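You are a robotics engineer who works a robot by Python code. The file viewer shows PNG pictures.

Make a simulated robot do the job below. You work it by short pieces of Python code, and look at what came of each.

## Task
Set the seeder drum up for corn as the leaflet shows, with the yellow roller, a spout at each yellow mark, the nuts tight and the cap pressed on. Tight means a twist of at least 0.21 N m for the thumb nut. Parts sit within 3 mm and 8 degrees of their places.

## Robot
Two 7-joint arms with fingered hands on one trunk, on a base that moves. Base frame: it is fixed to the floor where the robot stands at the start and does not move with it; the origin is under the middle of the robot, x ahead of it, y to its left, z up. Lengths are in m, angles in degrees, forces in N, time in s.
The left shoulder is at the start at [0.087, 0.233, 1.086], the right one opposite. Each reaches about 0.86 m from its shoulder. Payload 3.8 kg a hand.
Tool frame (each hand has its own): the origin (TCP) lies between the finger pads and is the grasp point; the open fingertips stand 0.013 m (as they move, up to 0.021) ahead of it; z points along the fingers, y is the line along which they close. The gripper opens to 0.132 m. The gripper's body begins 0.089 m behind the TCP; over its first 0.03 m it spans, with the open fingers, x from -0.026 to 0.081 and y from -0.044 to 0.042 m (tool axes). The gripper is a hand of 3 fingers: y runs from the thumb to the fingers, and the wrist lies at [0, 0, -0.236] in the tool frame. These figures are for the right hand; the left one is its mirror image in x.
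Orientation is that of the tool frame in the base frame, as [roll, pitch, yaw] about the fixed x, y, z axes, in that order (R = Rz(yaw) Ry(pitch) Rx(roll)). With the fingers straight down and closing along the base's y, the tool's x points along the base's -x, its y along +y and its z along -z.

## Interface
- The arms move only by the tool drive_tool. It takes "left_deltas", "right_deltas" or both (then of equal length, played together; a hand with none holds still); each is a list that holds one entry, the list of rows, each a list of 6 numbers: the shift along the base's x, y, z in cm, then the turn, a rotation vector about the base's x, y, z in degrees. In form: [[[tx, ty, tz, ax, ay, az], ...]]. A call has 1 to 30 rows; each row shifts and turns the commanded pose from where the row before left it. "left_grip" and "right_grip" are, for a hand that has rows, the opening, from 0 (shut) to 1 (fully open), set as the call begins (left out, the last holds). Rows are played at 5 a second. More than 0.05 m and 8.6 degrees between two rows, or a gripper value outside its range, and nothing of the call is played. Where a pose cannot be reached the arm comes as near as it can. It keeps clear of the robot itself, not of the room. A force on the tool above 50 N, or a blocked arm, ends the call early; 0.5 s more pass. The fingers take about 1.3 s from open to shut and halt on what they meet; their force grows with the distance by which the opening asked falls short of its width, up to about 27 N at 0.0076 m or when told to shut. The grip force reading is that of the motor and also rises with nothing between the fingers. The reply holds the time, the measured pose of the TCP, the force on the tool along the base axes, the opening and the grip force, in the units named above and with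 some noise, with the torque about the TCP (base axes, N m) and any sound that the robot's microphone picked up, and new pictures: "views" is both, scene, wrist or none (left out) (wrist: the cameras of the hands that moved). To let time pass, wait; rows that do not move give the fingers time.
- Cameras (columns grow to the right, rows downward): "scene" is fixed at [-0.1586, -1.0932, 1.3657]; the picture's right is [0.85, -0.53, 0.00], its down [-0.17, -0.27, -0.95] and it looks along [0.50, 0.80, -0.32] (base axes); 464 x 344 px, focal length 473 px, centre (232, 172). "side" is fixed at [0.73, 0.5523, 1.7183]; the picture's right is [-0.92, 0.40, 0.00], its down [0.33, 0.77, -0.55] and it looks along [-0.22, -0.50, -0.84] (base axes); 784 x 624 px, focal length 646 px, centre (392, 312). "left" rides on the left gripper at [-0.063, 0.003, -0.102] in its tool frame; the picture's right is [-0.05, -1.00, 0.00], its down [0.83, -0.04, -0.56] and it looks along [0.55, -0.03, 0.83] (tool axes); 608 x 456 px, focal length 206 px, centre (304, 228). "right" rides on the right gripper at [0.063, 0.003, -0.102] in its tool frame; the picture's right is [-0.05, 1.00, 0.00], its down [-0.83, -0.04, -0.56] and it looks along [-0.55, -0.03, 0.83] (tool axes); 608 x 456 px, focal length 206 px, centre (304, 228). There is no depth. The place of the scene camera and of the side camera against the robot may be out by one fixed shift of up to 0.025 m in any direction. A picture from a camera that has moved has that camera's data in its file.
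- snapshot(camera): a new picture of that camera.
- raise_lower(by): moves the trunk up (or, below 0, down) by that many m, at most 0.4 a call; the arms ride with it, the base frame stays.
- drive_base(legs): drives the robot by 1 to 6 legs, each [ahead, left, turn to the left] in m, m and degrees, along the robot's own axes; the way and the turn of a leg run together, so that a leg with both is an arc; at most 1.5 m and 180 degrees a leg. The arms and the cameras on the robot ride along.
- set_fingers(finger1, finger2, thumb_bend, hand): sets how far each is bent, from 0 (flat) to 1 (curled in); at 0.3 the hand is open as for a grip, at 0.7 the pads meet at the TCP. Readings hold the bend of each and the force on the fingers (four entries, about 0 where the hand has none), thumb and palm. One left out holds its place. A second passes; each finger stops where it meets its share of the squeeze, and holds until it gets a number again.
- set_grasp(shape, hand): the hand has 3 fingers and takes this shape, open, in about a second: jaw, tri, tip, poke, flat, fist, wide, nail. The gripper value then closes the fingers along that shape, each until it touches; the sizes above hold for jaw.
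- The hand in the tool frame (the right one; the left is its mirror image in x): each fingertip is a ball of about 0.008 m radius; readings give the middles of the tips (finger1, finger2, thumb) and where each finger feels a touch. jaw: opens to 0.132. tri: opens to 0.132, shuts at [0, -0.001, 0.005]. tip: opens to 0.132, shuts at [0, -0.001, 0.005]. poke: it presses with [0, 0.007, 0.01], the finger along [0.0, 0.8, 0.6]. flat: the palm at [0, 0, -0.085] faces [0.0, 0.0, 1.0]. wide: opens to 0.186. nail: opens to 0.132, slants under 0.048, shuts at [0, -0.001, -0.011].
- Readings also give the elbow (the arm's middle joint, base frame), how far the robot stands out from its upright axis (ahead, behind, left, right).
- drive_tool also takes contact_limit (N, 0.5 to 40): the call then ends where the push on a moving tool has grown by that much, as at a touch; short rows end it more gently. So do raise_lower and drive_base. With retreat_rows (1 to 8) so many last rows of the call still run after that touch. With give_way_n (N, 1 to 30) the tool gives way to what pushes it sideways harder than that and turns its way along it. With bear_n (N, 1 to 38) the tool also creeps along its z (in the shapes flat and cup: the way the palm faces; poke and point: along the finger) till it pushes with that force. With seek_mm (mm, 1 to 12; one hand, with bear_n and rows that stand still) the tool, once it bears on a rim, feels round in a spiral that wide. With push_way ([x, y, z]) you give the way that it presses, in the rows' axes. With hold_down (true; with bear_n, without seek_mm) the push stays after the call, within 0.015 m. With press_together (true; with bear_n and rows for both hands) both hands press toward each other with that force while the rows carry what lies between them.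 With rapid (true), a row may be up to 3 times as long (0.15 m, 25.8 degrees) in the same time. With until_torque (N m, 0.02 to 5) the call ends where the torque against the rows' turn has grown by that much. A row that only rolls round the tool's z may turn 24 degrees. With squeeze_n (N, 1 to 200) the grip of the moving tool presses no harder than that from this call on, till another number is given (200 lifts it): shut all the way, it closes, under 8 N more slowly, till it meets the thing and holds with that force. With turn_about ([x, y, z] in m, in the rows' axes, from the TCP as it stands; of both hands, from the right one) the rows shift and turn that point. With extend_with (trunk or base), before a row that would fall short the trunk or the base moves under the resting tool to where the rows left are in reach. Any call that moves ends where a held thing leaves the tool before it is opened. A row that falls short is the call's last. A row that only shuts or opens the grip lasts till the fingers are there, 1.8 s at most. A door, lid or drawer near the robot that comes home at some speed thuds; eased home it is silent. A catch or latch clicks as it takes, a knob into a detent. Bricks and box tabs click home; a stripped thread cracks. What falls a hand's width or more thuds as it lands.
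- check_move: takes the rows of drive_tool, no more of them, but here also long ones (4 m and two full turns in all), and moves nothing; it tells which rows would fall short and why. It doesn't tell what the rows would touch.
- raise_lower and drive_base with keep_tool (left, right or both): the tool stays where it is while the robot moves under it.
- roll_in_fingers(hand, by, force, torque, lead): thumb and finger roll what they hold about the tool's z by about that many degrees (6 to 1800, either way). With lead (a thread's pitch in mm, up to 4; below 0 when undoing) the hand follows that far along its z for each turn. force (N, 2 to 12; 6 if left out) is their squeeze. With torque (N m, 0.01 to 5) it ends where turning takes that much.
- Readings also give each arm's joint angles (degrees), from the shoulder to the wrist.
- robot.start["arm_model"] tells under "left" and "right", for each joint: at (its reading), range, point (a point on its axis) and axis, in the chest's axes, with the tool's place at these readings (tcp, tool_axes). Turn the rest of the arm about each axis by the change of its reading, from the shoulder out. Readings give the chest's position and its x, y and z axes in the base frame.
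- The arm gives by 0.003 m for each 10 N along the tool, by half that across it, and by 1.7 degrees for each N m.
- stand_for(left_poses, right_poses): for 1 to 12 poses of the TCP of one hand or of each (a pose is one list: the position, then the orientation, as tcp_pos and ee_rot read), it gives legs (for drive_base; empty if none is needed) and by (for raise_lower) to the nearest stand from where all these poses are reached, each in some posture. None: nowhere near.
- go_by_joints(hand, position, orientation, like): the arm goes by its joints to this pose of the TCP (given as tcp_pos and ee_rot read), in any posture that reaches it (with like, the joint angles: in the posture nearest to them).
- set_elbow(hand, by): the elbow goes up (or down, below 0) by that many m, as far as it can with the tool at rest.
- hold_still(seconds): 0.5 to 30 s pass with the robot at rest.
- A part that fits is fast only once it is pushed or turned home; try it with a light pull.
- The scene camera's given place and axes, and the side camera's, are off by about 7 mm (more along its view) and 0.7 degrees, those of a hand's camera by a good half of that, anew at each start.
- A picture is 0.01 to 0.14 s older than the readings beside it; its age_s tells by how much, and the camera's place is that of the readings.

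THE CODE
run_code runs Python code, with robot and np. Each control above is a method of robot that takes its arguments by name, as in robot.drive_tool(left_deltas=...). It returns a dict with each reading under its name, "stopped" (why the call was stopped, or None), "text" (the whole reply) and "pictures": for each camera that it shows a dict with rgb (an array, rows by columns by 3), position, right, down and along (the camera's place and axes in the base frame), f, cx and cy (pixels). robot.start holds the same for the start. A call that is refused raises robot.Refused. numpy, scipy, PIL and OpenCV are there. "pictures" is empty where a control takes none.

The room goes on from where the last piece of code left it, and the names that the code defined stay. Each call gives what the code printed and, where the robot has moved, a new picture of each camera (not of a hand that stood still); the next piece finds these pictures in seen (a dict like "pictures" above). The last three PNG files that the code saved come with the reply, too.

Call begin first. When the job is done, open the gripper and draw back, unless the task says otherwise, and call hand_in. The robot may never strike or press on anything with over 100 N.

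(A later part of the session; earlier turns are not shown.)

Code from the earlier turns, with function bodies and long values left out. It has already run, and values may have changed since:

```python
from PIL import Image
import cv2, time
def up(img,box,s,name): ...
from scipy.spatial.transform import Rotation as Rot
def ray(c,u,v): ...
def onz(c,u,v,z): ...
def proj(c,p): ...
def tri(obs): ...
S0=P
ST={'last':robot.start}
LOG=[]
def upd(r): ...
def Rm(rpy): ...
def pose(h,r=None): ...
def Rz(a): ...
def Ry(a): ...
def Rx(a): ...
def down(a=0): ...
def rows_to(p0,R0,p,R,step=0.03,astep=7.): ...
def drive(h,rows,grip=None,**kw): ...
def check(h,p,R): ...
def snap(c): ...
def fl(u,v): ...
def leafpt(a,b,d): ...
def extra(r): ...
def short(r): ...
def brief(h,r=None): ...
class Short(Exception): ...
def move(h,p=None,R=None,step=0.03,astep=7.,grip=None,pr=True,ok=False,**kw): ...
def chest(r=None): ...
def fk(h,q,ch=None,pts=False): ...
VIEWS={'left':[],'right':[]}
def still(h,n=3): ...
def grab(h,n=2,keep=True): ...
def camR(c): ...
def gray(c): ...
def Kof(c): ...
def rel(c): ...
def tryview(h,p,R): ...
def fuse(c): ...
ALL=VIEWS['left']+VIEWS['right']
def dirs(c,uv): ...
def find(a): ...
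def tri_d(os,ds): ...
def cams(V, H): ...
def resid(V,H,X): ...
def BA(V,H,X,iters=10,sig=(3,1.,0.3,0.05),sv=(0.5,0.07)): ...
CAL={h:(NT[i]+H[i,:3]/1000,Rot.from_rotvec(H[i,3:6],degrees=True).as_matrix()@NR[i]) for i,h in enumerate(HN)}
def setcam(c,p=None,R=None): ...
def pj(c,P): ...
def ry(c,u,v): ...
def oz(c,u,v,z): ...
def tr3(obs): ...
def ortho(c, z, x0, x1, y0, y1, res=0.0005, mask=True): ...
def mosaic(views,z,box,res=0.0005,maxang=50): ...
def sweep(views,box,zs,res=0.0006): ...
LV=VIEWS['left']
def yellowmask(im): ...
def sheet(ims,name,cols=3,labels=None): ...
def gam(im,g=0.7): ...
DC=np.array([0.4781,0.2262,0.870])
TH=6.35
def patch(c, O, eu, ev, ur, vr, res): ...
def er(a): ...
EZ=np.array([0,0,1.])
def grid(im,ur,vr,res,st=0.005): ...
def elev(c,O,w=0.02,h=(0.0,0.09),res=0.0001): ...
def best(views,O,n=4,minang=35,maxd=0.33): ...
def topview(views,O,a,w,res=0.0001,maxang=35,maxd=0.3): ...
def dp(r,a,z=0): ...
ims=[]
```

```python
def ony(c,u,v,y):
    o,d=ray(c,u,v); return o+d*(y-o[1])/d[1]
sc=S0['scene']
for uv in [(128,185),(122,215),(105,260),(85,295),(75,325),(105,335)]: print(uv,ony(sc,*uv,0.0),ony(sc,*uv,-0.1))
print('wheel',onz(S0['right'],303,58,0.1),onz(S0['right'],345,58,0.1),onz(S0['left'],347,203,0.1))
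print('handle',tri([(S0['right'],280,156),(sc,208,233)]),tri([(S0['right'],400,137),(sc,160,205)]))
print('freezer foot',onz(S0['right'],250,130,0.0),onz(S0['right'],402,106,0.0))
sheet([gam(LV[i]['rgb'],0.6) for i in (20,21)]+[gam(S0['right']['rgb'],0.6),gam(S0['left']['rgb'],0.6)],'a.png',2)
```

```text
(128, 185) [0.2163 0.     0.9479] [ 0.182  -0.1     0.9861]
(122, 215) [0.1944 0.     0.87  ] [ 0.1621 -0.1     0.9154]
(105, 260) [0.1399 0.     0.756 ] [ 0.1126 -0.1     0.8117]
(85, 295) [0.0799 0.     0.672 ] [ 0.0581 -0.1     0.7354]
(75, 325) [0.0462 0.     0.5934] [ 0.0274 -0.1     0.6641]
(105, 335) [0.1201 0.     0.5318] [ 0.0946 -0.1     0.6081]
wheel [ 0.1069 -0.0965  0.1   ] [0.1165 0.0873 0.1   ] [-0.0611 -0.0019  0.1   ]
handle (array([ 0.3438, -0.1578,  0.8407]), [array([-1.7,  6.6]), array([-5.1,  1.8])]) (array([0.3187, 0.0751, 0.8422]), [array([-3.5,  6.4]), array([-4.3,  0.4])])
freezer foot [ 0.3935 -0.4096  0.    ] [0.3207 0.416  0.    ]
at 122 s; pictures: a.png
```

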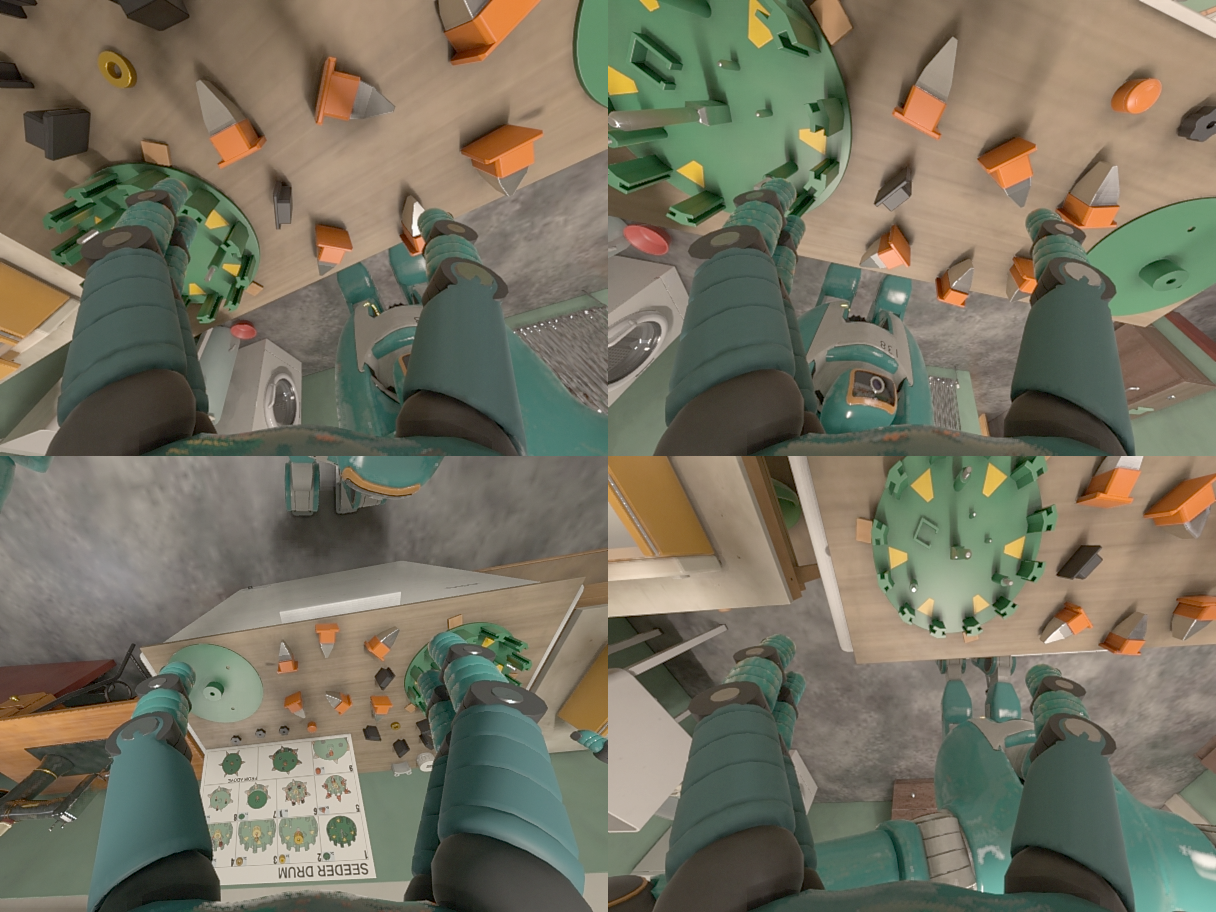

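```python
def grab(h,n=1,keep=False):
    if n: p,R,sd=still(h,n)
    else: p,R=pose(h)
    c=dict(snap(h)); c['p']=p;c['R']=R;c['h']=h;c['q']=ST['last'][h+'_joint angles'];c['tips']=np.array(ST['last'][h+'_fingertips'])
    fuse(c); setcam(c)
    if keep: VIEWS[h].append(c)
    return c
move('left',[0.47,0.06,1.02],down(90))
Rv=Rx(56)@down(90); print(Rv@CAL['right'][1][:,2])
print(check('right',[0.47,-0.12,1.05],Rv))
```

```text
left pos [0.4685, 0.061, 1.0199] rot [-180.0, -0.1, -89.9] F [-0.4, -1.3, -0.4] T [-0.02, 0.0, -0.01] w 0.132 g 0.0 stop None 
[ 0.0289  0.9996 -0.0027]
every row is in reach
right fingertips at the last pose, as now bent (base frame): [[0.397, -0.122, 1.038], [0.398, -0.108, 1.058], [0.547, -0.116, 1.048]]
at 123 s; pictures: scene, left, side
```

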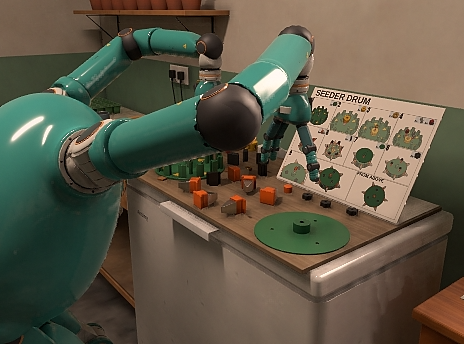

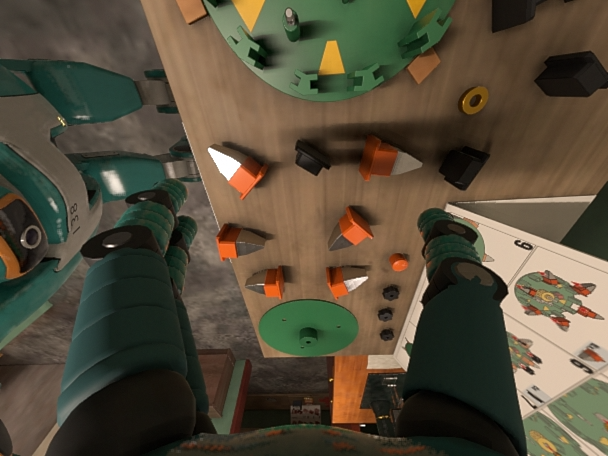

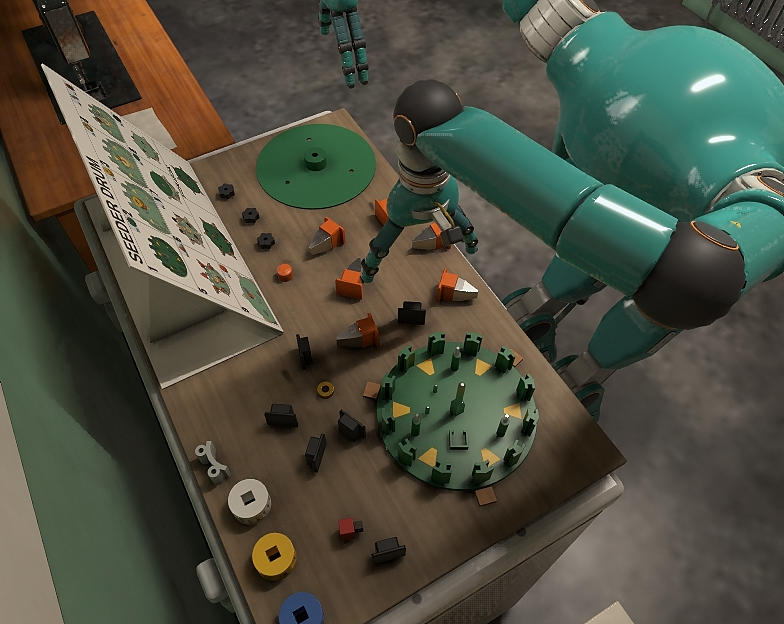

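```python
move('right',[0.47,-0.12,1.07],Rv); move('right',[0.47,-0.03,1.06],Rv)
def setgrip(h,g,n=7,**kw): return drive(h,[[0]*6]*n,g,**kw)
def shape(h,s): return upd(robot.set_grasp(shape=s,hand=h))
def profile(c,h,res=0.0003,ax='y'):
    p,R=pose(h)
    im,mk=patch(c,p,R[:,1] if ax=='y' else R[:,0],-R[:,2],(-0.065,0.065),(-0.025,0.11),res)
    return grid(gam(im),(-0.065,0.065),(-0.025,0.11),res,0.01)
ims=[];lab=[]
for s,gs in [('jaw',(0.45,0.2,0.0)),('tip',(0.35,0.15)),('nail',(0.35,0.25,0.1)),('tri',(0.3,))]:
    shape('left',s)
    for g in gs:
        r=setgrip('left',g); c=grab('right',0); ims.append(profile(c,'left')); lab.append('%s %.2f'%(s,g))
        print(s,g,r['left_width'],r['left_fingertips'],r['left_bend'])
sheet(ims,'a.png',3,lab)
```

```text
right pos [0.4719, -0.1192, 1.0709] rot [-179.6, 55.8, -89.9] F [0.2, 0.0, -0.6] T [0.0, -0.01, 0.01] w 0.1317 g 0.1 stop None 
right pos [0.4684, -0.0285, 1.0604] rot [179.4, 55.9, -90.5] F [0.5, 0.9, -0.1] T [0.03, 0.02, -0.01] w 0.1317 g 0.1 stop None 
jaw 0.45 0.0585 [[-0.0127, 0.0372, 0.0047], [0.0125, 0.037, 0.0052], [0.0002, -0.039, 0.0043]] [0.52, 0.52, 0.52]
jaw 0.2 0.0262 [[-0.0119, 0.0212, 0.0049], [0.0115, 0.0212, 0.0046], [0.0001, -0.023, 0.0035]] [0.62, 0.62, 0.62]
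jaw 0.0 0.0002 [[-0.0116, 0.0021, 0.0031], [0.0116, 0.0021, 0.0028], [-0.0002, 0.0006, 0.0008]] [0.73, 0.73, 0.71]
tip 0.35 0.0458 [[-0.0118, 0.03, 0.0053], [0.0116, 0.0298, 0.0044], [-0.0001, -0.0321, 0.0042]] [0.56, 0.56, 0.56]
tip 0.15 0.0199 [[-0.0121, 0.0169, 0.0048], [0.0123, 0.0171, 0.0051], [0.0002, -0.0197, 0.0044]] [0.64, 0.64, 0.64]
nail 0.35 0.044 [[-0.0121, 0.0311, -0.0111], [0.0122, 0.031, -0.0105], [0.0002, -0.0324, -0.0122]] [0.59, 0.6, 0.42]
nail 0.25 0.0325 [[-0.0124, 0.0238, -0.0115], [0.0126, 0.0254, -0.0114], [0.0001, -0.026, -0.0117]] [0.65, 0.65, 0.48]
nail 0.1 0.0125 [[-0.0115, 0.0154, -0.0113], [0.012, 0.015, -0.0104], [-0.0001, -0.0157, -0.0122]] [0.71, 0.71, 0.56]
tri 0.3 0.0395 [[-0.0122, 0.0268, 0.0047], [0.0117, 0.0275, 0.0053], [-0.0002, -0.0297, 0.004]] [0.58, 0.58, 0.58]
at 156 s; pictures: scene, right, left, side, a.png
```

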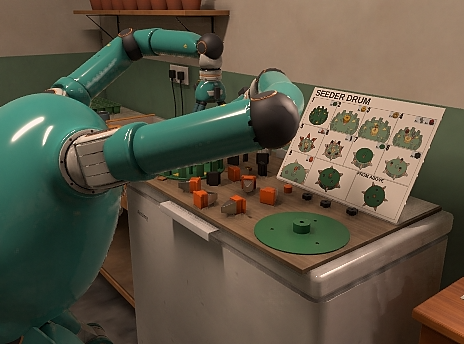

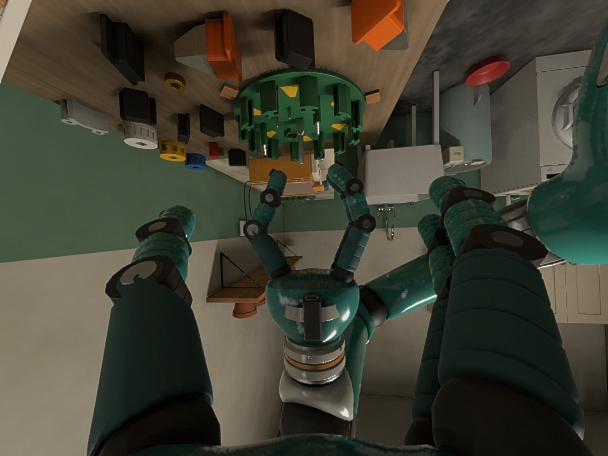

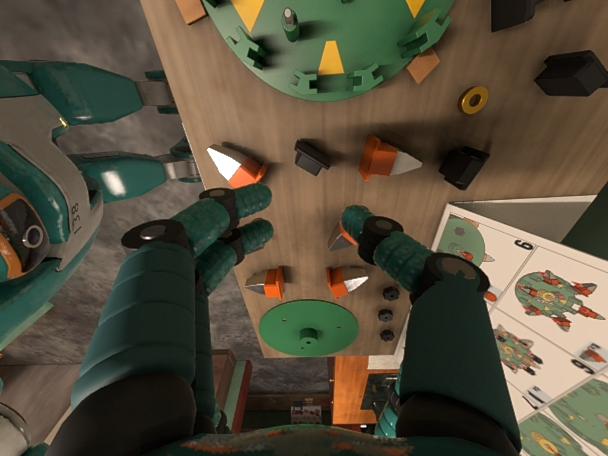

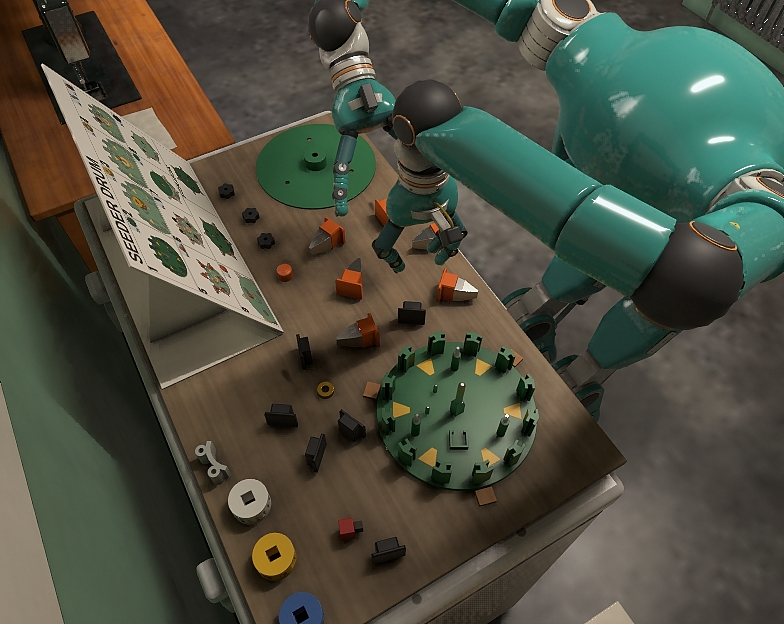

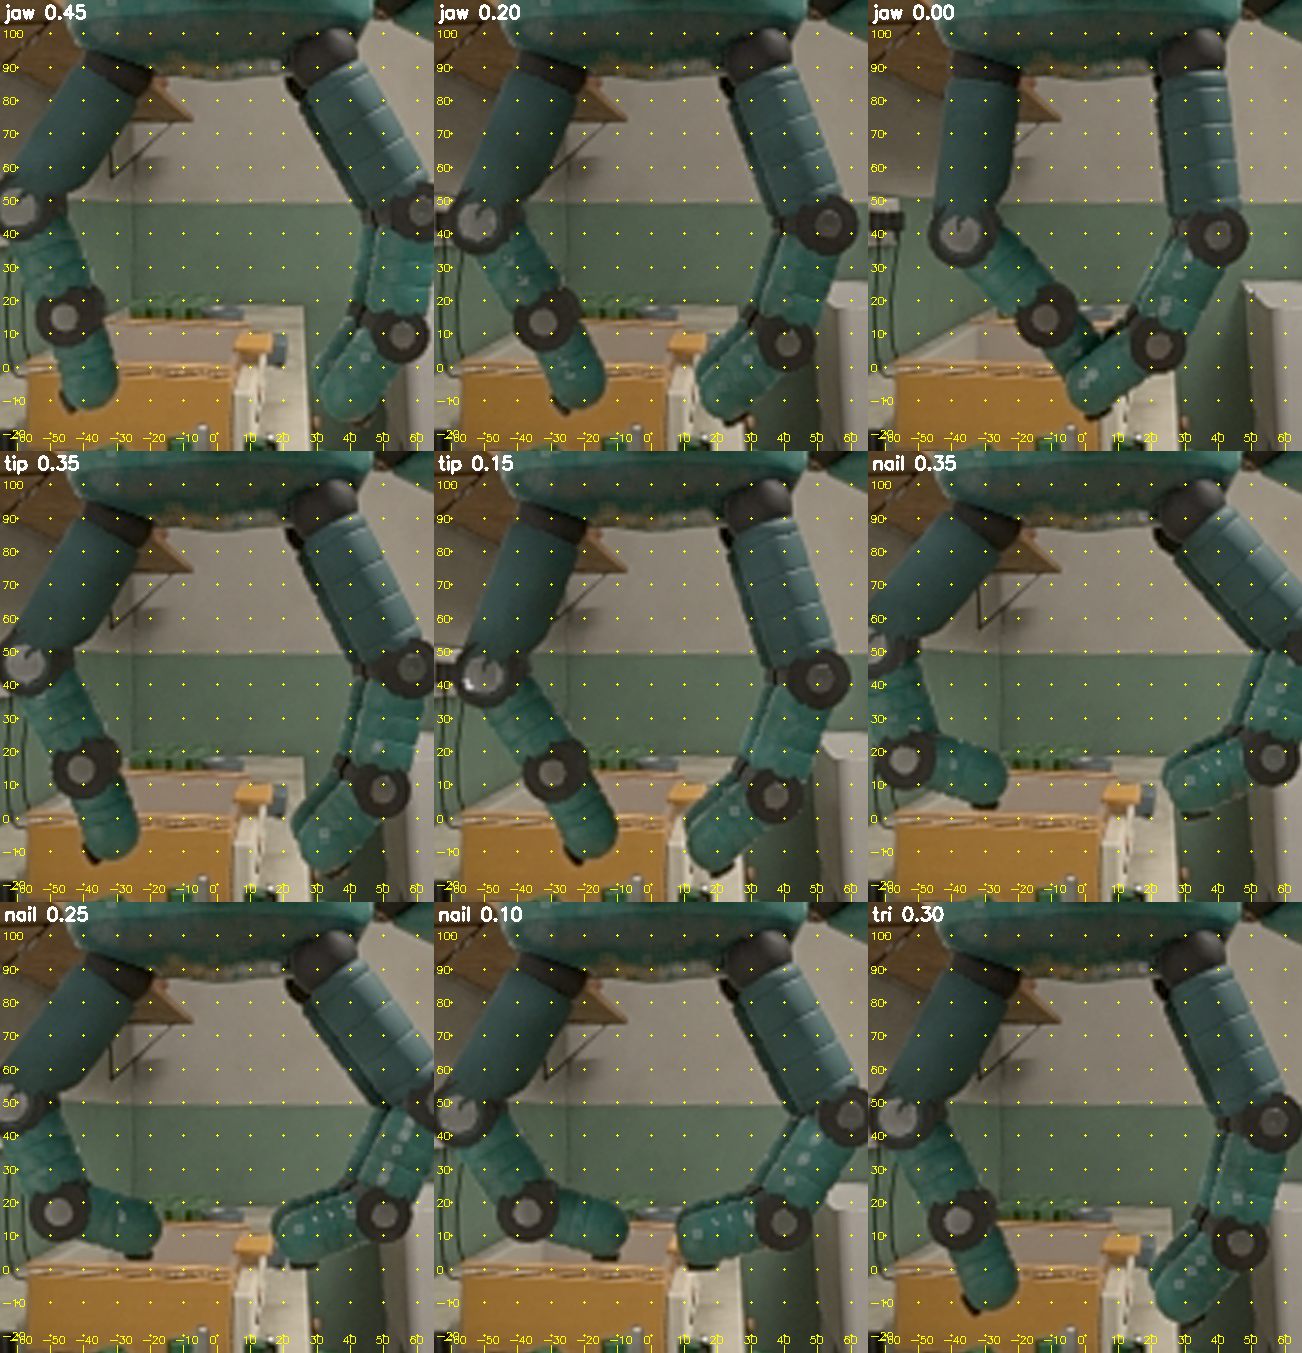

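```python
cside=grab('right',1,True)
move('right',[0.47,-0.14,1.08],Rv); move('right',[0.40,-0.33,1.05],down(0))
shape('left','jaw')
move('left',[0.45,0.30,1.05],down(170))
r=upd(robot.drive_base(legs=[[0.02,0.10,0],[0,0,-32]])); print(r['text'])
```

```text
right pos [0.4686, -0.1405, 1.0788] rot [179.7, 56.1, -90.1] F [-0.2, 0.0, -0.2] T [0.01, 0.0, 0.01] w 0.1317 g 0.0 stop None 
right pos [0.4018, -0.3315, 1.0493] rot [-179.8, 0.1, -179.9] F [0.0, 0.0, 0.8] T [0.01, -0.04, -0.01] w 0.1317 g 0.0 stop None 
left pos [0.4486, 0.2989, 1.0514] rot [179.6, 0.1, -9.9] F [0.4, -0.2, -0.5] T [0.02, 0.0, 0.01] w 0.1311 g 0.1 stop None 
time_s: 168.4
left_tcp_pos: [0.5599, 0.1118, 1.0508]
left_ee_rot: [179.6, 0.2, -42.5]
left_contact_force: [-0.1, -0.2, 0.5]
left_wrist_torque: [-0.02, -0.01, 0.03]
left_width: 0.1311
left_grip_force: 0.0
left_shape: jaw
left_bend: [0.3, 0.3, 0.29]
left_finger forces: [0.0, 0.1, 0.1, 0.0, 0.0, 0.0]
left_fingertips: [[-0.0116, 0.0741, 0.0058], [0.0125, 0.0736, 0.0051], [-0.0003, -0.0762, 0.0035]]
left_joint angles: [151.5, 90.5, -101.8, 106.4, -61.7, 98.0, 125.0]
left_elbow: [0.4726, 0.3923, 1.2326]
right_tcp_pos: [0.1815, -0.3938, 1.0492]
right_ee_rot: [-180.0, 0.1, 147.8]
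right_contact_force: [0.7, -0.6, -0.2]
right_wrist_torque: [-0.02, 0.03, -0.04]
right_width: 0.1317
right_grip_force: 0.0
right_shape: jaw
right_bend: [0.3, 0.3, 0.3]
right_finger forces: [0.0, 0.1, 0.1, 0.0, 0.0, 0.0]
right_fingertips: [[0.0123, 0.074, 0.0044], [-0.0114, 0.0741, 0.005], [-0.0008, -0.0746, 0.0049]]
right_joint angles: [133.2, 100.6, -77.3, 115.1, 117.1, -105.0, -43.0]
right_elbow: [-0.0995, -0.4412, 1.1947]
trunk travel left (down, up): [-0.375, 0.106]
robot x, y, heading: [0.0222, 0.0993, -32.3]
stands out: [0.501, 0.28, 0.564, 0.593]
chest position: [0.055, 0.0798, 1.075]
chest axes: [[0.7542, -0.4787, -0.4496], [0.5358, 0.8443, -0.0001], [0.3796, -0.2408, 0.8932]]
at 168 s; pictures: scene, right, left, side
```

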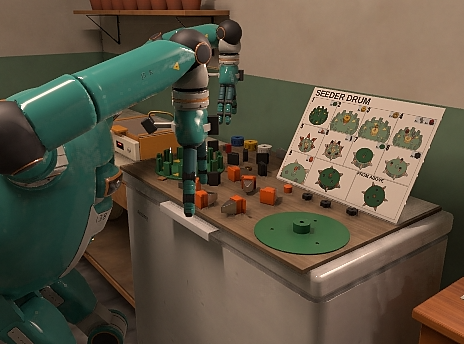

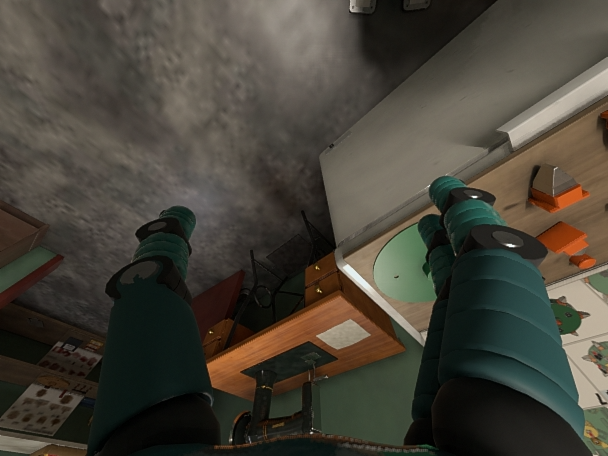

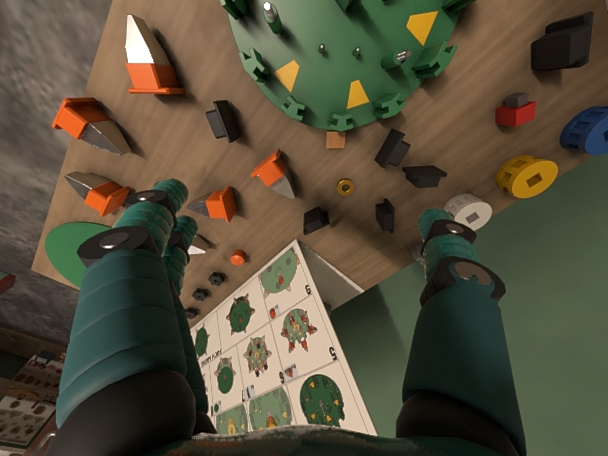

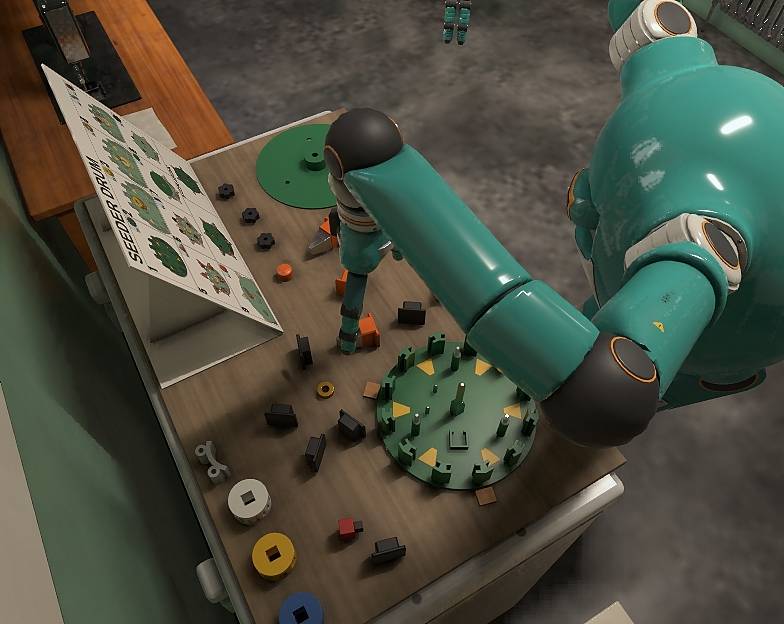

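```python
def marks(c,show=True):
    out=[]
    for k in range(6):
        P0=dp(0.0799,30+60*k); x,y=P0[:2]
        im,mk=ortho(c,0.87,x-0.022,x+0.022,y-0.022,y+0.022,0.0002)
        if mk.mean()<0.99: continue
        m=yellowmask(im); A=m.sum()*0.04
        if A<370 or A>470: continue
        ii,jj=np.nonzero(m); d=np.array([0.022-ii.mean()*0.0002,0.022-jj.mean()*0.0002])*1000
        out.append((k,round(A),d.round(1)))
    return out
c=grab('left',1,True); print(marks(c))
W=[]
for p,R in [([0.70,0.27,0.97],down(150)),([0.76,0.31,0.95],down(150)),([0.77,0.29,0.95],down(115)),([0.78,0.22,0.95],down(100)),([0.78,0.19,0.95],down(140)),([0.74,0.26,0.96],down(60))]:
    c=tryview('left',p,R)
    if c: W.append(c); print(marks(c))
sheet([gam(c['rgb']) for c in W],'a.png',2)
```

```text
[(4, 406, array([ 0.4, -0.4])), (5, 428, array([ 0. , -0.8]))]
[0.7, 0.27, 0.97] [135.2, 102.0, -104.4, 85.2, -73.2, 93.2, 101.2]
[]
[0.76, 0.31, 0.95] [127.9, 95.3, -106.5, 65.4, -70.6, 88.9, 86.5]
[]
[0.77, 0.29, 0.95] [129.5, 91.1, -108.6, 60.9, -68.5, 89.2, 50.2]
[]
[0.78, 0.22, 0.95] [127.9, 82.3, -105.9, 57.3, -67.8, 89.2, 41.1]
[]
[0.78, 0.19, 0.95] [129.8, 78.8, -109.3, 56.9, -65.3, 87.9, 83.7]
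[]
[0.74, 0.26, 0.96] [131.5, 94.5, -104.9, 72.9, -71.3, 90.4, 5.4]
[]
at 182 s; pictures: scene, left, side, a.png
```

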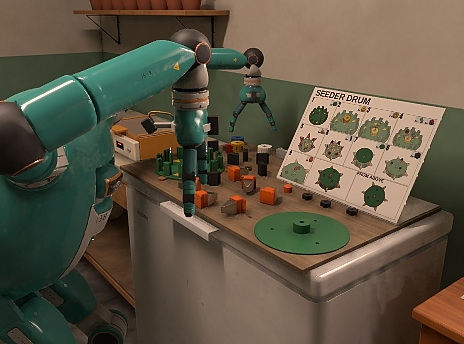

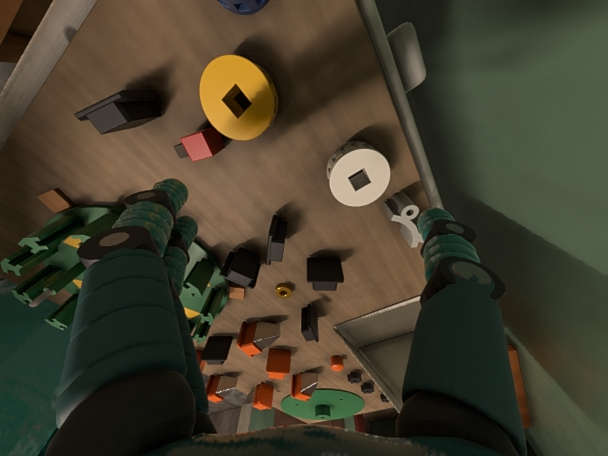

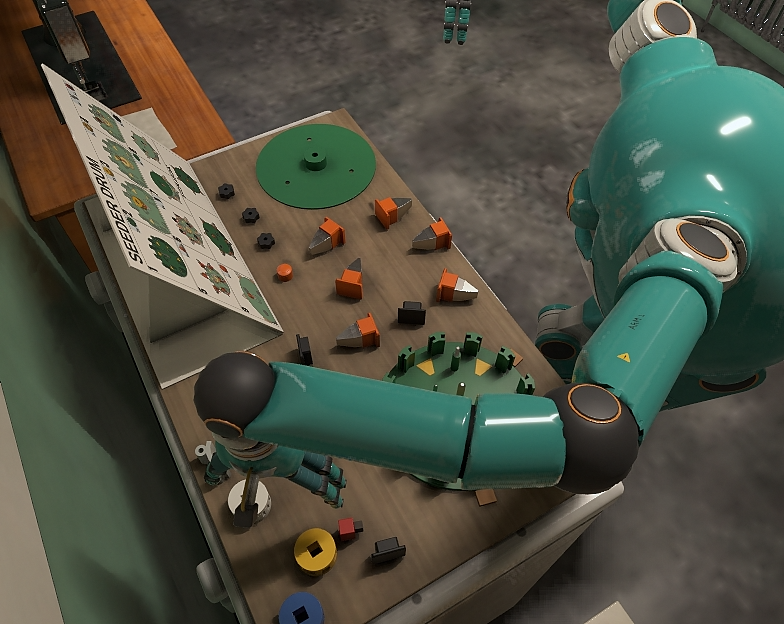

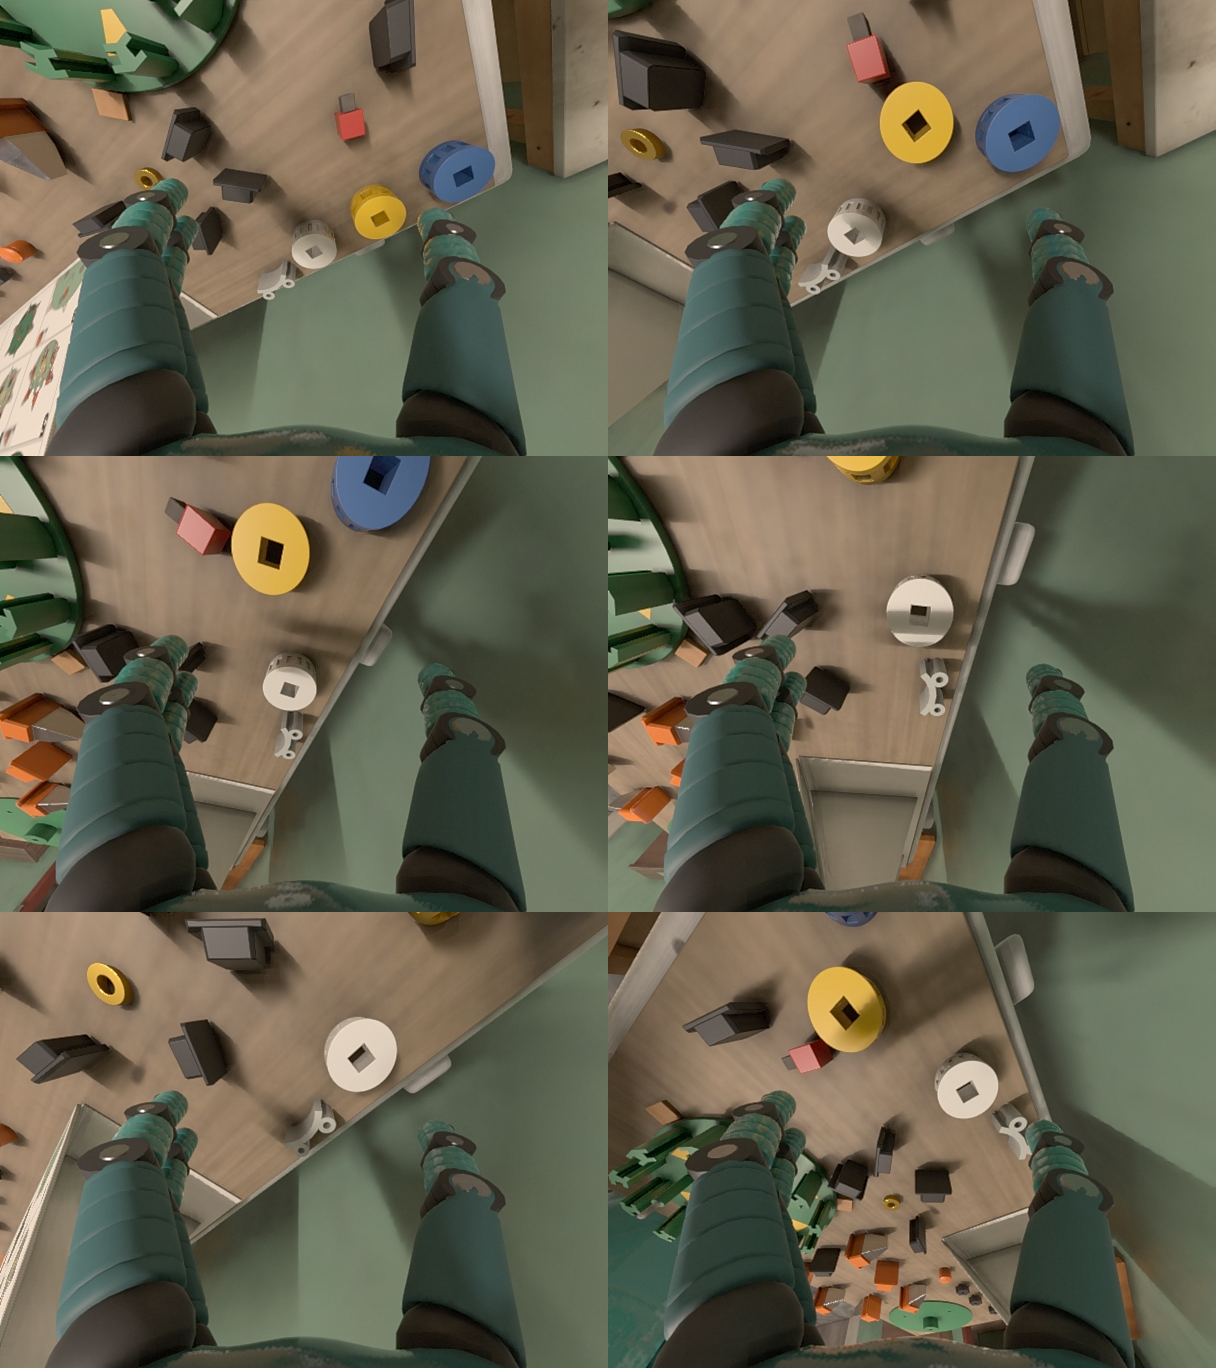

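```python
for r in LOG[-13:]: print(r['time_s'],r['left_tcp_pos'],r['left_contact_force'],r['left_finger forces'],extra(r))
def colormask(im,kind):
    im=im.astype(np.float32);R_,G_,B_=im[...,0],im[...,1],im[...,2]
    if kind=='yellow': return (R_-B_>80)&(G_>0.6*R_)
obs=[]
for c,(u,v) in zip(W[1:3]+[W[5]],[(307,124),(270,96),(237,101)]): obs.append((c,u,v))
print(tr3(obs)); print(tr3([(W[0],379,218),(LV[9],318,290),(LV[8],338,304)]))
p0=tr3(obs)[0]
ims=[]
for z in (0.888,0.892):
  for c in W[1:3]+[W[5]]:
    im,mk=patch(c,[*p0[:2],z],er(-90),er(0),(-0.035,0.035),(-0.035,0.035),0.00016); ims.append(grid(gam(im),(-0.035,0.035),(-0.035,0.035),0.00016))
sheet(ims,'a.png',3)
```

```text
168.9 [0.5598, 0.1115, 1.0509] [0.3, 0.5, 0.5] [0.0, 0.0, 0.0, 0.0, 0.1, 0.0] {'left_mean force': [0.1, 0.25, 0.43], 'right_mean force': [0.22, 0.05, -0.03]}
170.9 [0.698, 0.2709, 0.9714] [-0.4, -0.3, -0.7] [0.1, 0.0, 0.0, 0.0, 0.0, 0.0] {}
171.4 [0.698, 0.2708, 0.9715] [-0.6, 0.4, -0.2] [0.1, 0.0, 0.0, 0.0, 0.0, 0.0] {'left_mean force': [-0.16, -0.12, -0.18], 'right_mean force': [0.31, 0.49, 0.6]}
172.4 [0.7593, 0.3103, 0.9476] [0.2, 0.2, 0.5] [0.1, 0.0, 0.1, 0.0, 0.1, 0.1] {}
173.0 [0.7591, 0.3101, 0.948] [0.0, 0.0, 0.2] [0.0, 0.0, 0.0, 0.0, 0.0, 0.1] {'left_mean force': [-0.46, 0.14, -0.33], 'right_mean force': [0.08, -0.15, 0.25]}
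174.5 [0.7713, 0.2892, 0.9503] [0.4, 0.8, -0.6] [0.1, 0.0, 0.0, 0.1, 0.1, 0.0] {}
175.0 [0.7713, 0.2894, 0.9504] [0.3, 0.1, 0.7] [0.0, 0.0, 0.0, 0.0, 0.0, 0.1] {'left_mean force': [-0.24, -0.2, 0.3], 'right_mean force': [-0.14, -0.11, -0.03]}
176.0 [0.7812, 0.2204, 0.9505] [-0.6, 0.6, 0.3] [0.0, 0.0, 0.0, 0.1, 0.0, 0.0] {}
176.5 [0.7813, 0.2204, 0.9502] [-0.1, 0.4, -0.4] [0.0, 0.1, 0.1, 0.0, 0.1, 0.1] {'left_mean force': [-0.26, -0.23, -0.31], 'right_mean force': [0.26, -0.18, -0.08]}
178.1 [0.7776, 0.1907, 0.9516] [-0.3, -0.8, 0.3] [0.1, 0.0, 0.0, 0.0, 0.1, 0.0] {}
178.6 [0.7776, 0.1908, 0.9515] [-0.3, 0.5, -0.5] [0.0, 0.0, 0.0, 0.0, 0.0, 0.1] {'left_mean force': [0.36, -0.19, 0.04], 'right_mean force': [0.3, 0.12, -0.04]}
181.4 [0.7408, 0.2601, 0.9588] [-0.1, 0.5, -0.2] [0.0, 0.1, 0.1, 0.1, 0.0, 0.0] {}
181.9 [0.7408, 0.2606, 0.9589] [0.1, 0.1, 0.1] [0.1, 0.0, 0.0, 0.0, 0.1, 0.0] {'left_mean force': [0.1, -0.22, -0.07], 'right_mean force': [-0.23, -0.08, 0.23]}
(array([0.7229, 0.3309, 0.8854]), [array([0.5, 0.1]), array([ 0.3, -0.4]), array([0.2, 1. ])])
(array([0.7748, 0.317 , 0.8877]), [array([0.1, 0. ]), array([-0.1, -0.2]), array([0. , 0.1])])
at 182 s; pictures: a.png
```

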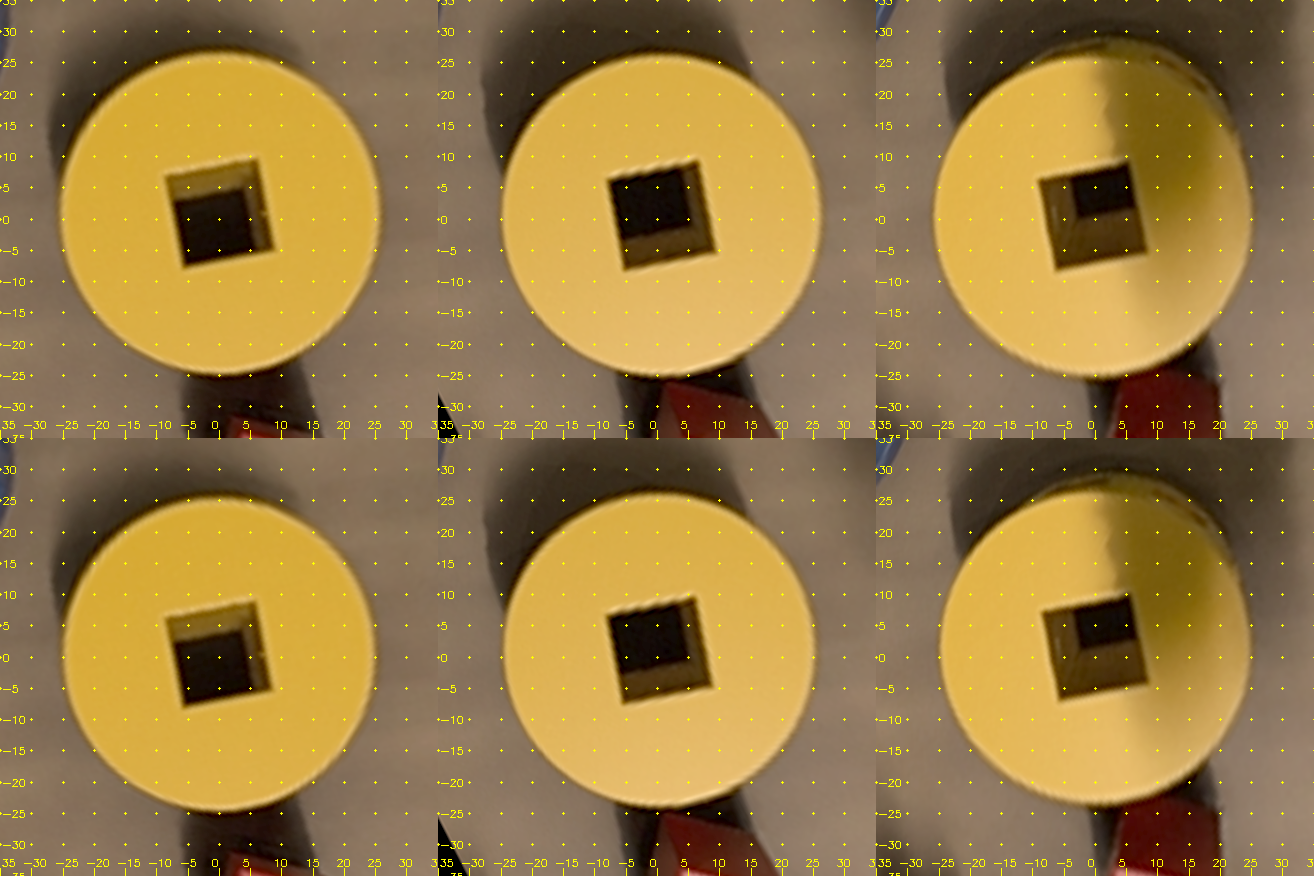

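```python
from scipy.ndimage import map_coordinates, gaussian_filter1d
def poly(pts,closed=True,step=0.0015,trim=0.001):
    pts=np.array(pts,float);P=[];T=[]
    for i in range(len(pts) if closed else len(pts)-1):
        a,b=pts[i],pts[(i+1)%len(pts)];L=np.linalg.norm(b-a);t=(b-a)/L
        for s in np.linspace(trim,L-trim,max(2,int(L/step))): P.append(a+t*s);T.append(t)
    return np.array(P),np.array(T)
def circ(r,z=0,c=(0,0),a0=0,a1=360,step=0.0015):
    a=np.radians(np.linspace(a0,a1,max(8,int(r*np.radians(a1-a0)/step)),endpoint=False))
    return np.c_[c[0]+r*np.cos(a),c[1]+r*np.sin(a),np.full(len(a),z)],np.c_[-np.sin(a),np.cos(a),0*a]
def rect(x0,x1,y0,y1,z): return poly([(x0,y0,z),(x1,y0,z),(x1,y1,z),(x0,y1,z)])
def cat(*m): return np.vstack([a[0] for a in m]),np.vstack([a[1] for a in m])
def xf(m,R,t=(0,0,0)): return m[0]@R.T+t,m[1]@R.T
def fingermask(c,pad=0.002):
    # capsules along the fingers, from the tip readings
    m=np.zeros(c['rgb'].shape[:2],np.uint8); t,Rc=CAL[c['h']]
    for k,tip in enumerate(c['tips']):
        tip=np.array(tip,float); s=1 if k<2 else -1; y=abs(tip[1]); x=tip[0]
        if tip[2]<-0.005: ch=[tip,tip+[0,s*0.023,-0.005],[x,s*(0.04+y*0.9),-0.047],[x,s*0.03,-0.093]]
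        elif k<2: ch=[tip,tip+[0,0.017,-0.012],[x,min(0.039+0.56*y,0.075),-0.046],[x,0.03,-0.093]]
        else: ch=[tip,tip+[0,-0.009,-0.019],[x,-min(0.037+0.56*y,0.075),-0.046],[x,-0.03,-0.093]]
        ch=np.array(ch,float); rr=[0.0085,0.0105,0.0125,0.014]
        for j in range(3):
            for u in np.linspace(0,1,12):
                q=(ch[j]*(1-u)+ch[j+1]*u-t)@Rc; r_=rr[j]*(1-u)+rr[j+1]*u+pad
                if q[2]<0.02: continue
                uv=q[:2]/q[2]*c['f']+[303.5,227.5]; cv2.circle(m,(int(uv[0]),int(uv[1])),int(r_*c['f']*np.linalg.norm(q)/q[2]**2),255,-1)
    m[425:]=255
    return m
def fit(views,model,t,R,dof='xyzw',rng=(4,2.5,1.5,1.5),chan=None,pol=0,thr=6,usemask=True,masks=None,prior=None):
    t=np.array(t,float);R=np.array(R,float);t00=t.copy();R00=R.copy(); idx=['xyzuvw'.index(k) for k in dof]
    for c in views:
        if 'fm' not in c: c['fm']=fingermask(c)
    for rg in rng:
        rowsJ=[];rowsr=[];ws=[];dbg=[]
        for vi,c in enumerate(views):
            Pw=model[0]@R.T+t; Tw=model[1]@R.T
            uv=pj(c,Pw); tv=pj(c,Pw+Tw*1e-4)-uv; tv/=np.linalg.norm(tv,axis=1,keepdims=True); nv=np.c_[-tv[:,1],tv[:,0]]
            ok=(uv[:,0]>6)&(uv[:,0]<c['rgb'].shape[1]-7)&(uv[:,1]>6)&(uv[:,1]<c['rgb'].shape[0]-7)&((Pw-c['C'])@c['RC'][:,2]>0.02)
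            ui=np.clip(uv.round().astype(int),0,[c['rgb'].shape[1]-1,c['rgb'].shape[0]-1])
            if usemask: ok&=c['fm'][ui[:,1],ui[:,0]]==0
            if masks is not None: ok&=masks[vi][ui[:,1],ui[:,0]]==0
            if not ok.any(): dbg.append(np.zeros((0,2))); continue
            uv,nv,Pw,tv=uv[ok],nv[ok],Pw[ok],tv[ok]
            s=np.arange(-rg-1.5,rg+1.51,0.25); im=c['rgb'].astype(np.float32)
            im=chan(im)[...,None] if chan else im
            prof=0
            for o in (-0.7,0,0.7):
                Q=uv[:,None]+s[None,:,None]*nv[:,None]+o*tv[:,None]
                prof=prof+np.stack([map_coordinates(im[...,k],[Q[...,1],Q[...,0]],order=1,mode='nearest') for k in range(im.shape[2])],-1)/3
            g=gaussian_filter1d(prof,2.2,axis=1,order=1,mode='nearest')*4
            g=np.linalg.norm(g,axis=2) if not pol else g[...,0]*pol
            gi=g[:,5:-5]; k=gi.argmax(1); ar=np.arange(len(k)); good=(k>0)&(k<gi.shape[1]-1)&(gi[ar,k]>thr); k=k+5
            a,b,d=g[ar,k-1],g[ar,k],g[ar,k+1]; off=s[k]+0.25*np.clip(0.5*(a-d)/np.minimum(a-2*b+d,-1e-6),-1,1)
            J=[]
            for j in idx:
                dP=np.eye(3)[j]*1e-3 if j<3 else np.cross(np.eye(3)[j-3],Pw-t)*np.radians(1)
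                J.append(((pj(c,Pw+dP*0.01)-uv)*nv).sum(1)*100)
            rowsJ.append(np.array(J).T[good]);rowsr.append(off[good]);ws.append(np.minimum(b[good]/(3*thr),1));dbg.append((uv+off[:,None]*nv)[good])
        if not rowsr or sum(map(len,rowsr))<len(idx)+3: return dict(t=t,R=R,n=0,rms=9,pts=dbg,sd=None,yaw=0)
        J=np.vstack(rowsJ);r=np.concatenate(rowsr);w0=np.concatenate(ws);x=np.zeros(len(idx))
        cur=np.r_[(t-t00)*1000,Rot.from_matrix(R@R00.T).as_rotvec(degrees=True)][idx]
        pw=np.full(len(idx),1e-3) if prior is None else (0.6/np.array(prior,float))**2
        for sc in (3,2,1,0.7,0.5,0.4,0.4):
            e=r-J@x; w=w0/(1+(e/sc)**2)**2; A=J.T@(J*w[:,None])+np.diag(pw); x=np.linalg.solve(A,J.T@(w*r)-pw*cur)
        d=np.zeros(6);d[idx]=x; t=t+d[:3]/1000; R=Rot.from_rotvec(d[3:],degrees=True).as_matrix()@R
    e=r-J@x; inl=abs(e)<0.8
    return dict(t=t,R=R,n=int(inl.sum()),N=len(r),rms=round(float(np.sqrt((e[inl]**2).mean())),2),pts=dbg,sd=(np.sqrt(np.diag(np.linalg.inv(A)))*0.6).round(2),yaw=round(float(np.degrees(np.arctan2(R[1,0],R[0,0]))),2))
def pf_(f): return 't %s yaw %.2f tilt %s n %d/%d rms %.2f sd %s'%(f['t'].round(4),f['yaw'],np.degrees(f['R'][:2,2]).round(1),f['n'],f.get('N',0),f['rms'],f['sd'])
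def overlay(c,items,ctr=None,half=70,s=5,g=0.7):
    if ctr is None: ctr=pj(c,items[0][1])
    x0,y0=int(ctr[0]-half),int(ctr[1]-half)
    M=np.array([[s,0,-x0*s+(s-1)/2],[0,s,-y0*s+(s-1)/2]],float)
    im=gam(cv2.warpAffine(c['rgb'],M,(2*half*s,2*half*s),flags=cv2.INTER_CUBIC),g)
    cols=[(255,0,255),(0,255,255),(255,255,255),(255,0,0)]
    for k,(m,t,R) in enumerate(items):
        for u,v in pj(c,m[0]@np.array(R).T+t):
            if abs(u)<2000 and abs(v)<2000: cv2.circle(im,(int(round((u-x0)*s+(s-1)/2)),int(round((v-y0)*s+(s-1)/2))),1,cols[k%4],-1)
    return im
MK=poly([(0.0652,-0.0039,0),(0.0899,-0.0131,0),(0.0899,0.0131,0),(0.0652,0.0039,0)])
MARKS=cat(*[xf(MK,Rz(30+60*k)) for k in range(6)])
yel=lambda im:im[...,0]-im[...,2]
for pol in (1,-1):
    f=fit(LV[:8],MARKS,DC,Rz(TH),chan=yel,pol=pol,thr=12); print(pol,pf_(f) if f['n'] else None)
ROLL=cat(circ(0.026),rect(-0.0076,0.0076,-0.0076,0.0076,0))
f=fit(W[1:3]+[W[5]],ROLL,[0.7237,0.3309,0.888],Rz(10.5)); print(pf_(f))
sheet([overlay(c,[(ROLL,f['t'],f['R'])],half=55,s=4) for c in W[1:3]+[W[5]]],'a.png')
c=W[5]; im=c['rgb'].copy(); im[c['fm']>0,0]=120; Image.fromarray(im).save('b.png')
```

```text
1 t [0.4777 0.2257 0.8619] yaw -1.77 tilt [0. 0.] n 58/90 rms 0.47 sd [0.2  0.24 1.46 0.18]
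-1 t [0.4779 0.2262 0.8707] yaw 6.34 tilt [0. 0.] n 2646/2676 rms 0.23 sd [0.02 0.02 0.06 0.01]
t [0.7234 0.3307 0.8873] yaw 10.88 tilt [0. 0.] n 268/409 rms 0.35 sd [0.05 0.04 0.14 0.89]
at 182 s; pictures: a.png, b.png
```

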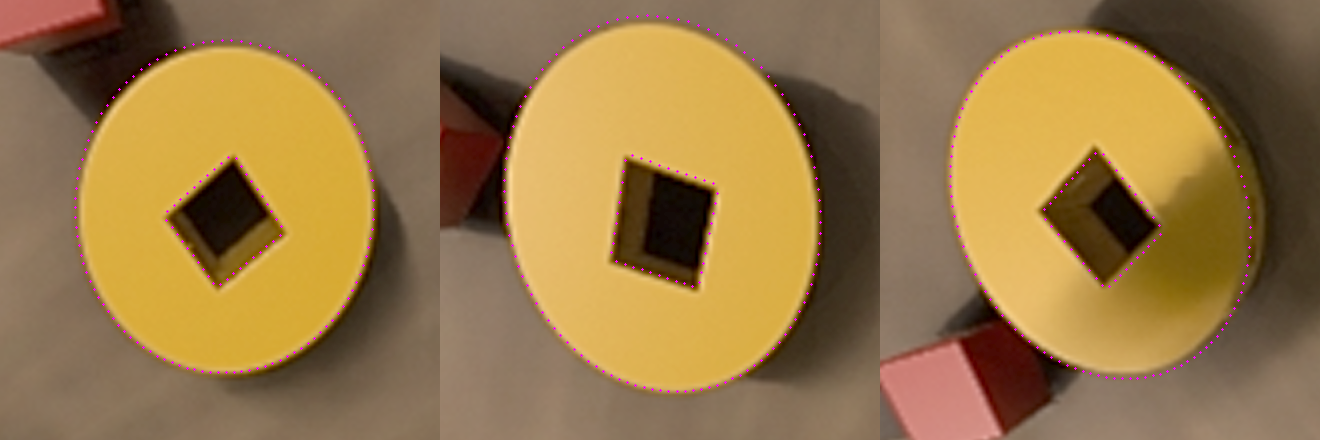

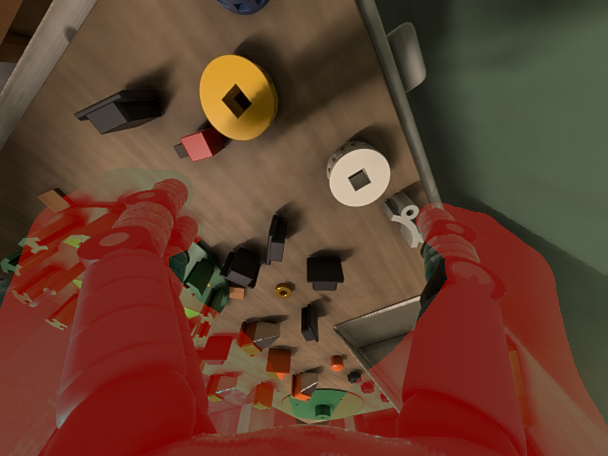

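```python
SPH=np.random.RandomState(0).randn(150,3);SPH/=np.linalg.norm(SPH,axis=1,keepdims=True)
def chain(tip,k):
    tip=np.array(tip,float); s=1 if k<2 else -1; y=abs(tip[1]); x=tip[0]
    if tip[2]<-0.005: ch=[tip,tip+[0,s*0.023,-0.005],[x,s*(0.04+y*0.9),-0.047],[x,s*0.03,-0.093]]
    elif k<2: ch=[tip,tip+[0,0.017-max(0,y-0.03)*0.2,-0.012-max(0,y-0.03)*0.15],[x,min(0.039+0.56*y,0.072),-0.046],[x,0.03,-0.093]]
    else: ch=[tip,tip+[0,-0.009+max(0,y-0.03)*0.25,-0.019],[x,-min(0.037+0.56*y,0.07),-0.046],[x,-0.03,-0.093]]
    return np.array(ch,float)
FR=[0.0085,0.0105,0.0115,0.012]
def fingermask(c,pad=0.0015):
    m=np.zeros(c['rgb'].shape[:2],np.uint8); t,Rc=CAL[c['h']]
    for k,tip in enumerate(c['tips']):
        ch=chain(tip,k)
        for j in range(3):
            q=(np.vstack([ch[j]+SPH*(FR[j]+pad),ch[j+1]+SPH*(FR[j+1]+pad)])-t)@Rc; q=q[q[:,2]>0.01]
            uv=(q[:,:2]/q[:,2:]*c['f']+[303.5,227.5]).astype(np.int32); cv2.fillConvexPoly(m,cv2.convexHull(uv),255)
    m[425:]=255
    return m
for c in VIEWS['left']+VIEWS['right']: c.pop('fm',None)
MARKS=(MARKS[0]*1.003,MARKS[1])
print(pf_(fit(LV[:8],MARKS,DC,Rz(TH),chan=yel,pol=-1,thr=12)))
move('left',[0.63,0.285,0.95],down(140),grip=0.15)
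c=grab('left'); im=c['rgb'].copy(); im[fingermask(c)>0,0]=120
for tip in c['tips']:
    P=c['pf']+c['Rf']@tip; P[2]=0.862; cv2.circle(im,tuple(pj(c,P).astype(int)),3,(0,255,255),-1)
Image.fromarray(im).save('b.png')
```

```text
t [0.4779 0.2261 0.8701] yaw 6.34 tilt [0. 0.] n 2667/2672 rms 0.21 sd [0.02 0.02 0.06 0.01]
left pos [0.6326, 0.283, 0.9525] rot [179.9, -0.3, -40.0] F [-0.2, -0.8, -0.1] T [0.0, -0.03, -0.01] w 0.0208 g 0.0 stop None
at 185 s; pictures: scene, left, side, b.png
```

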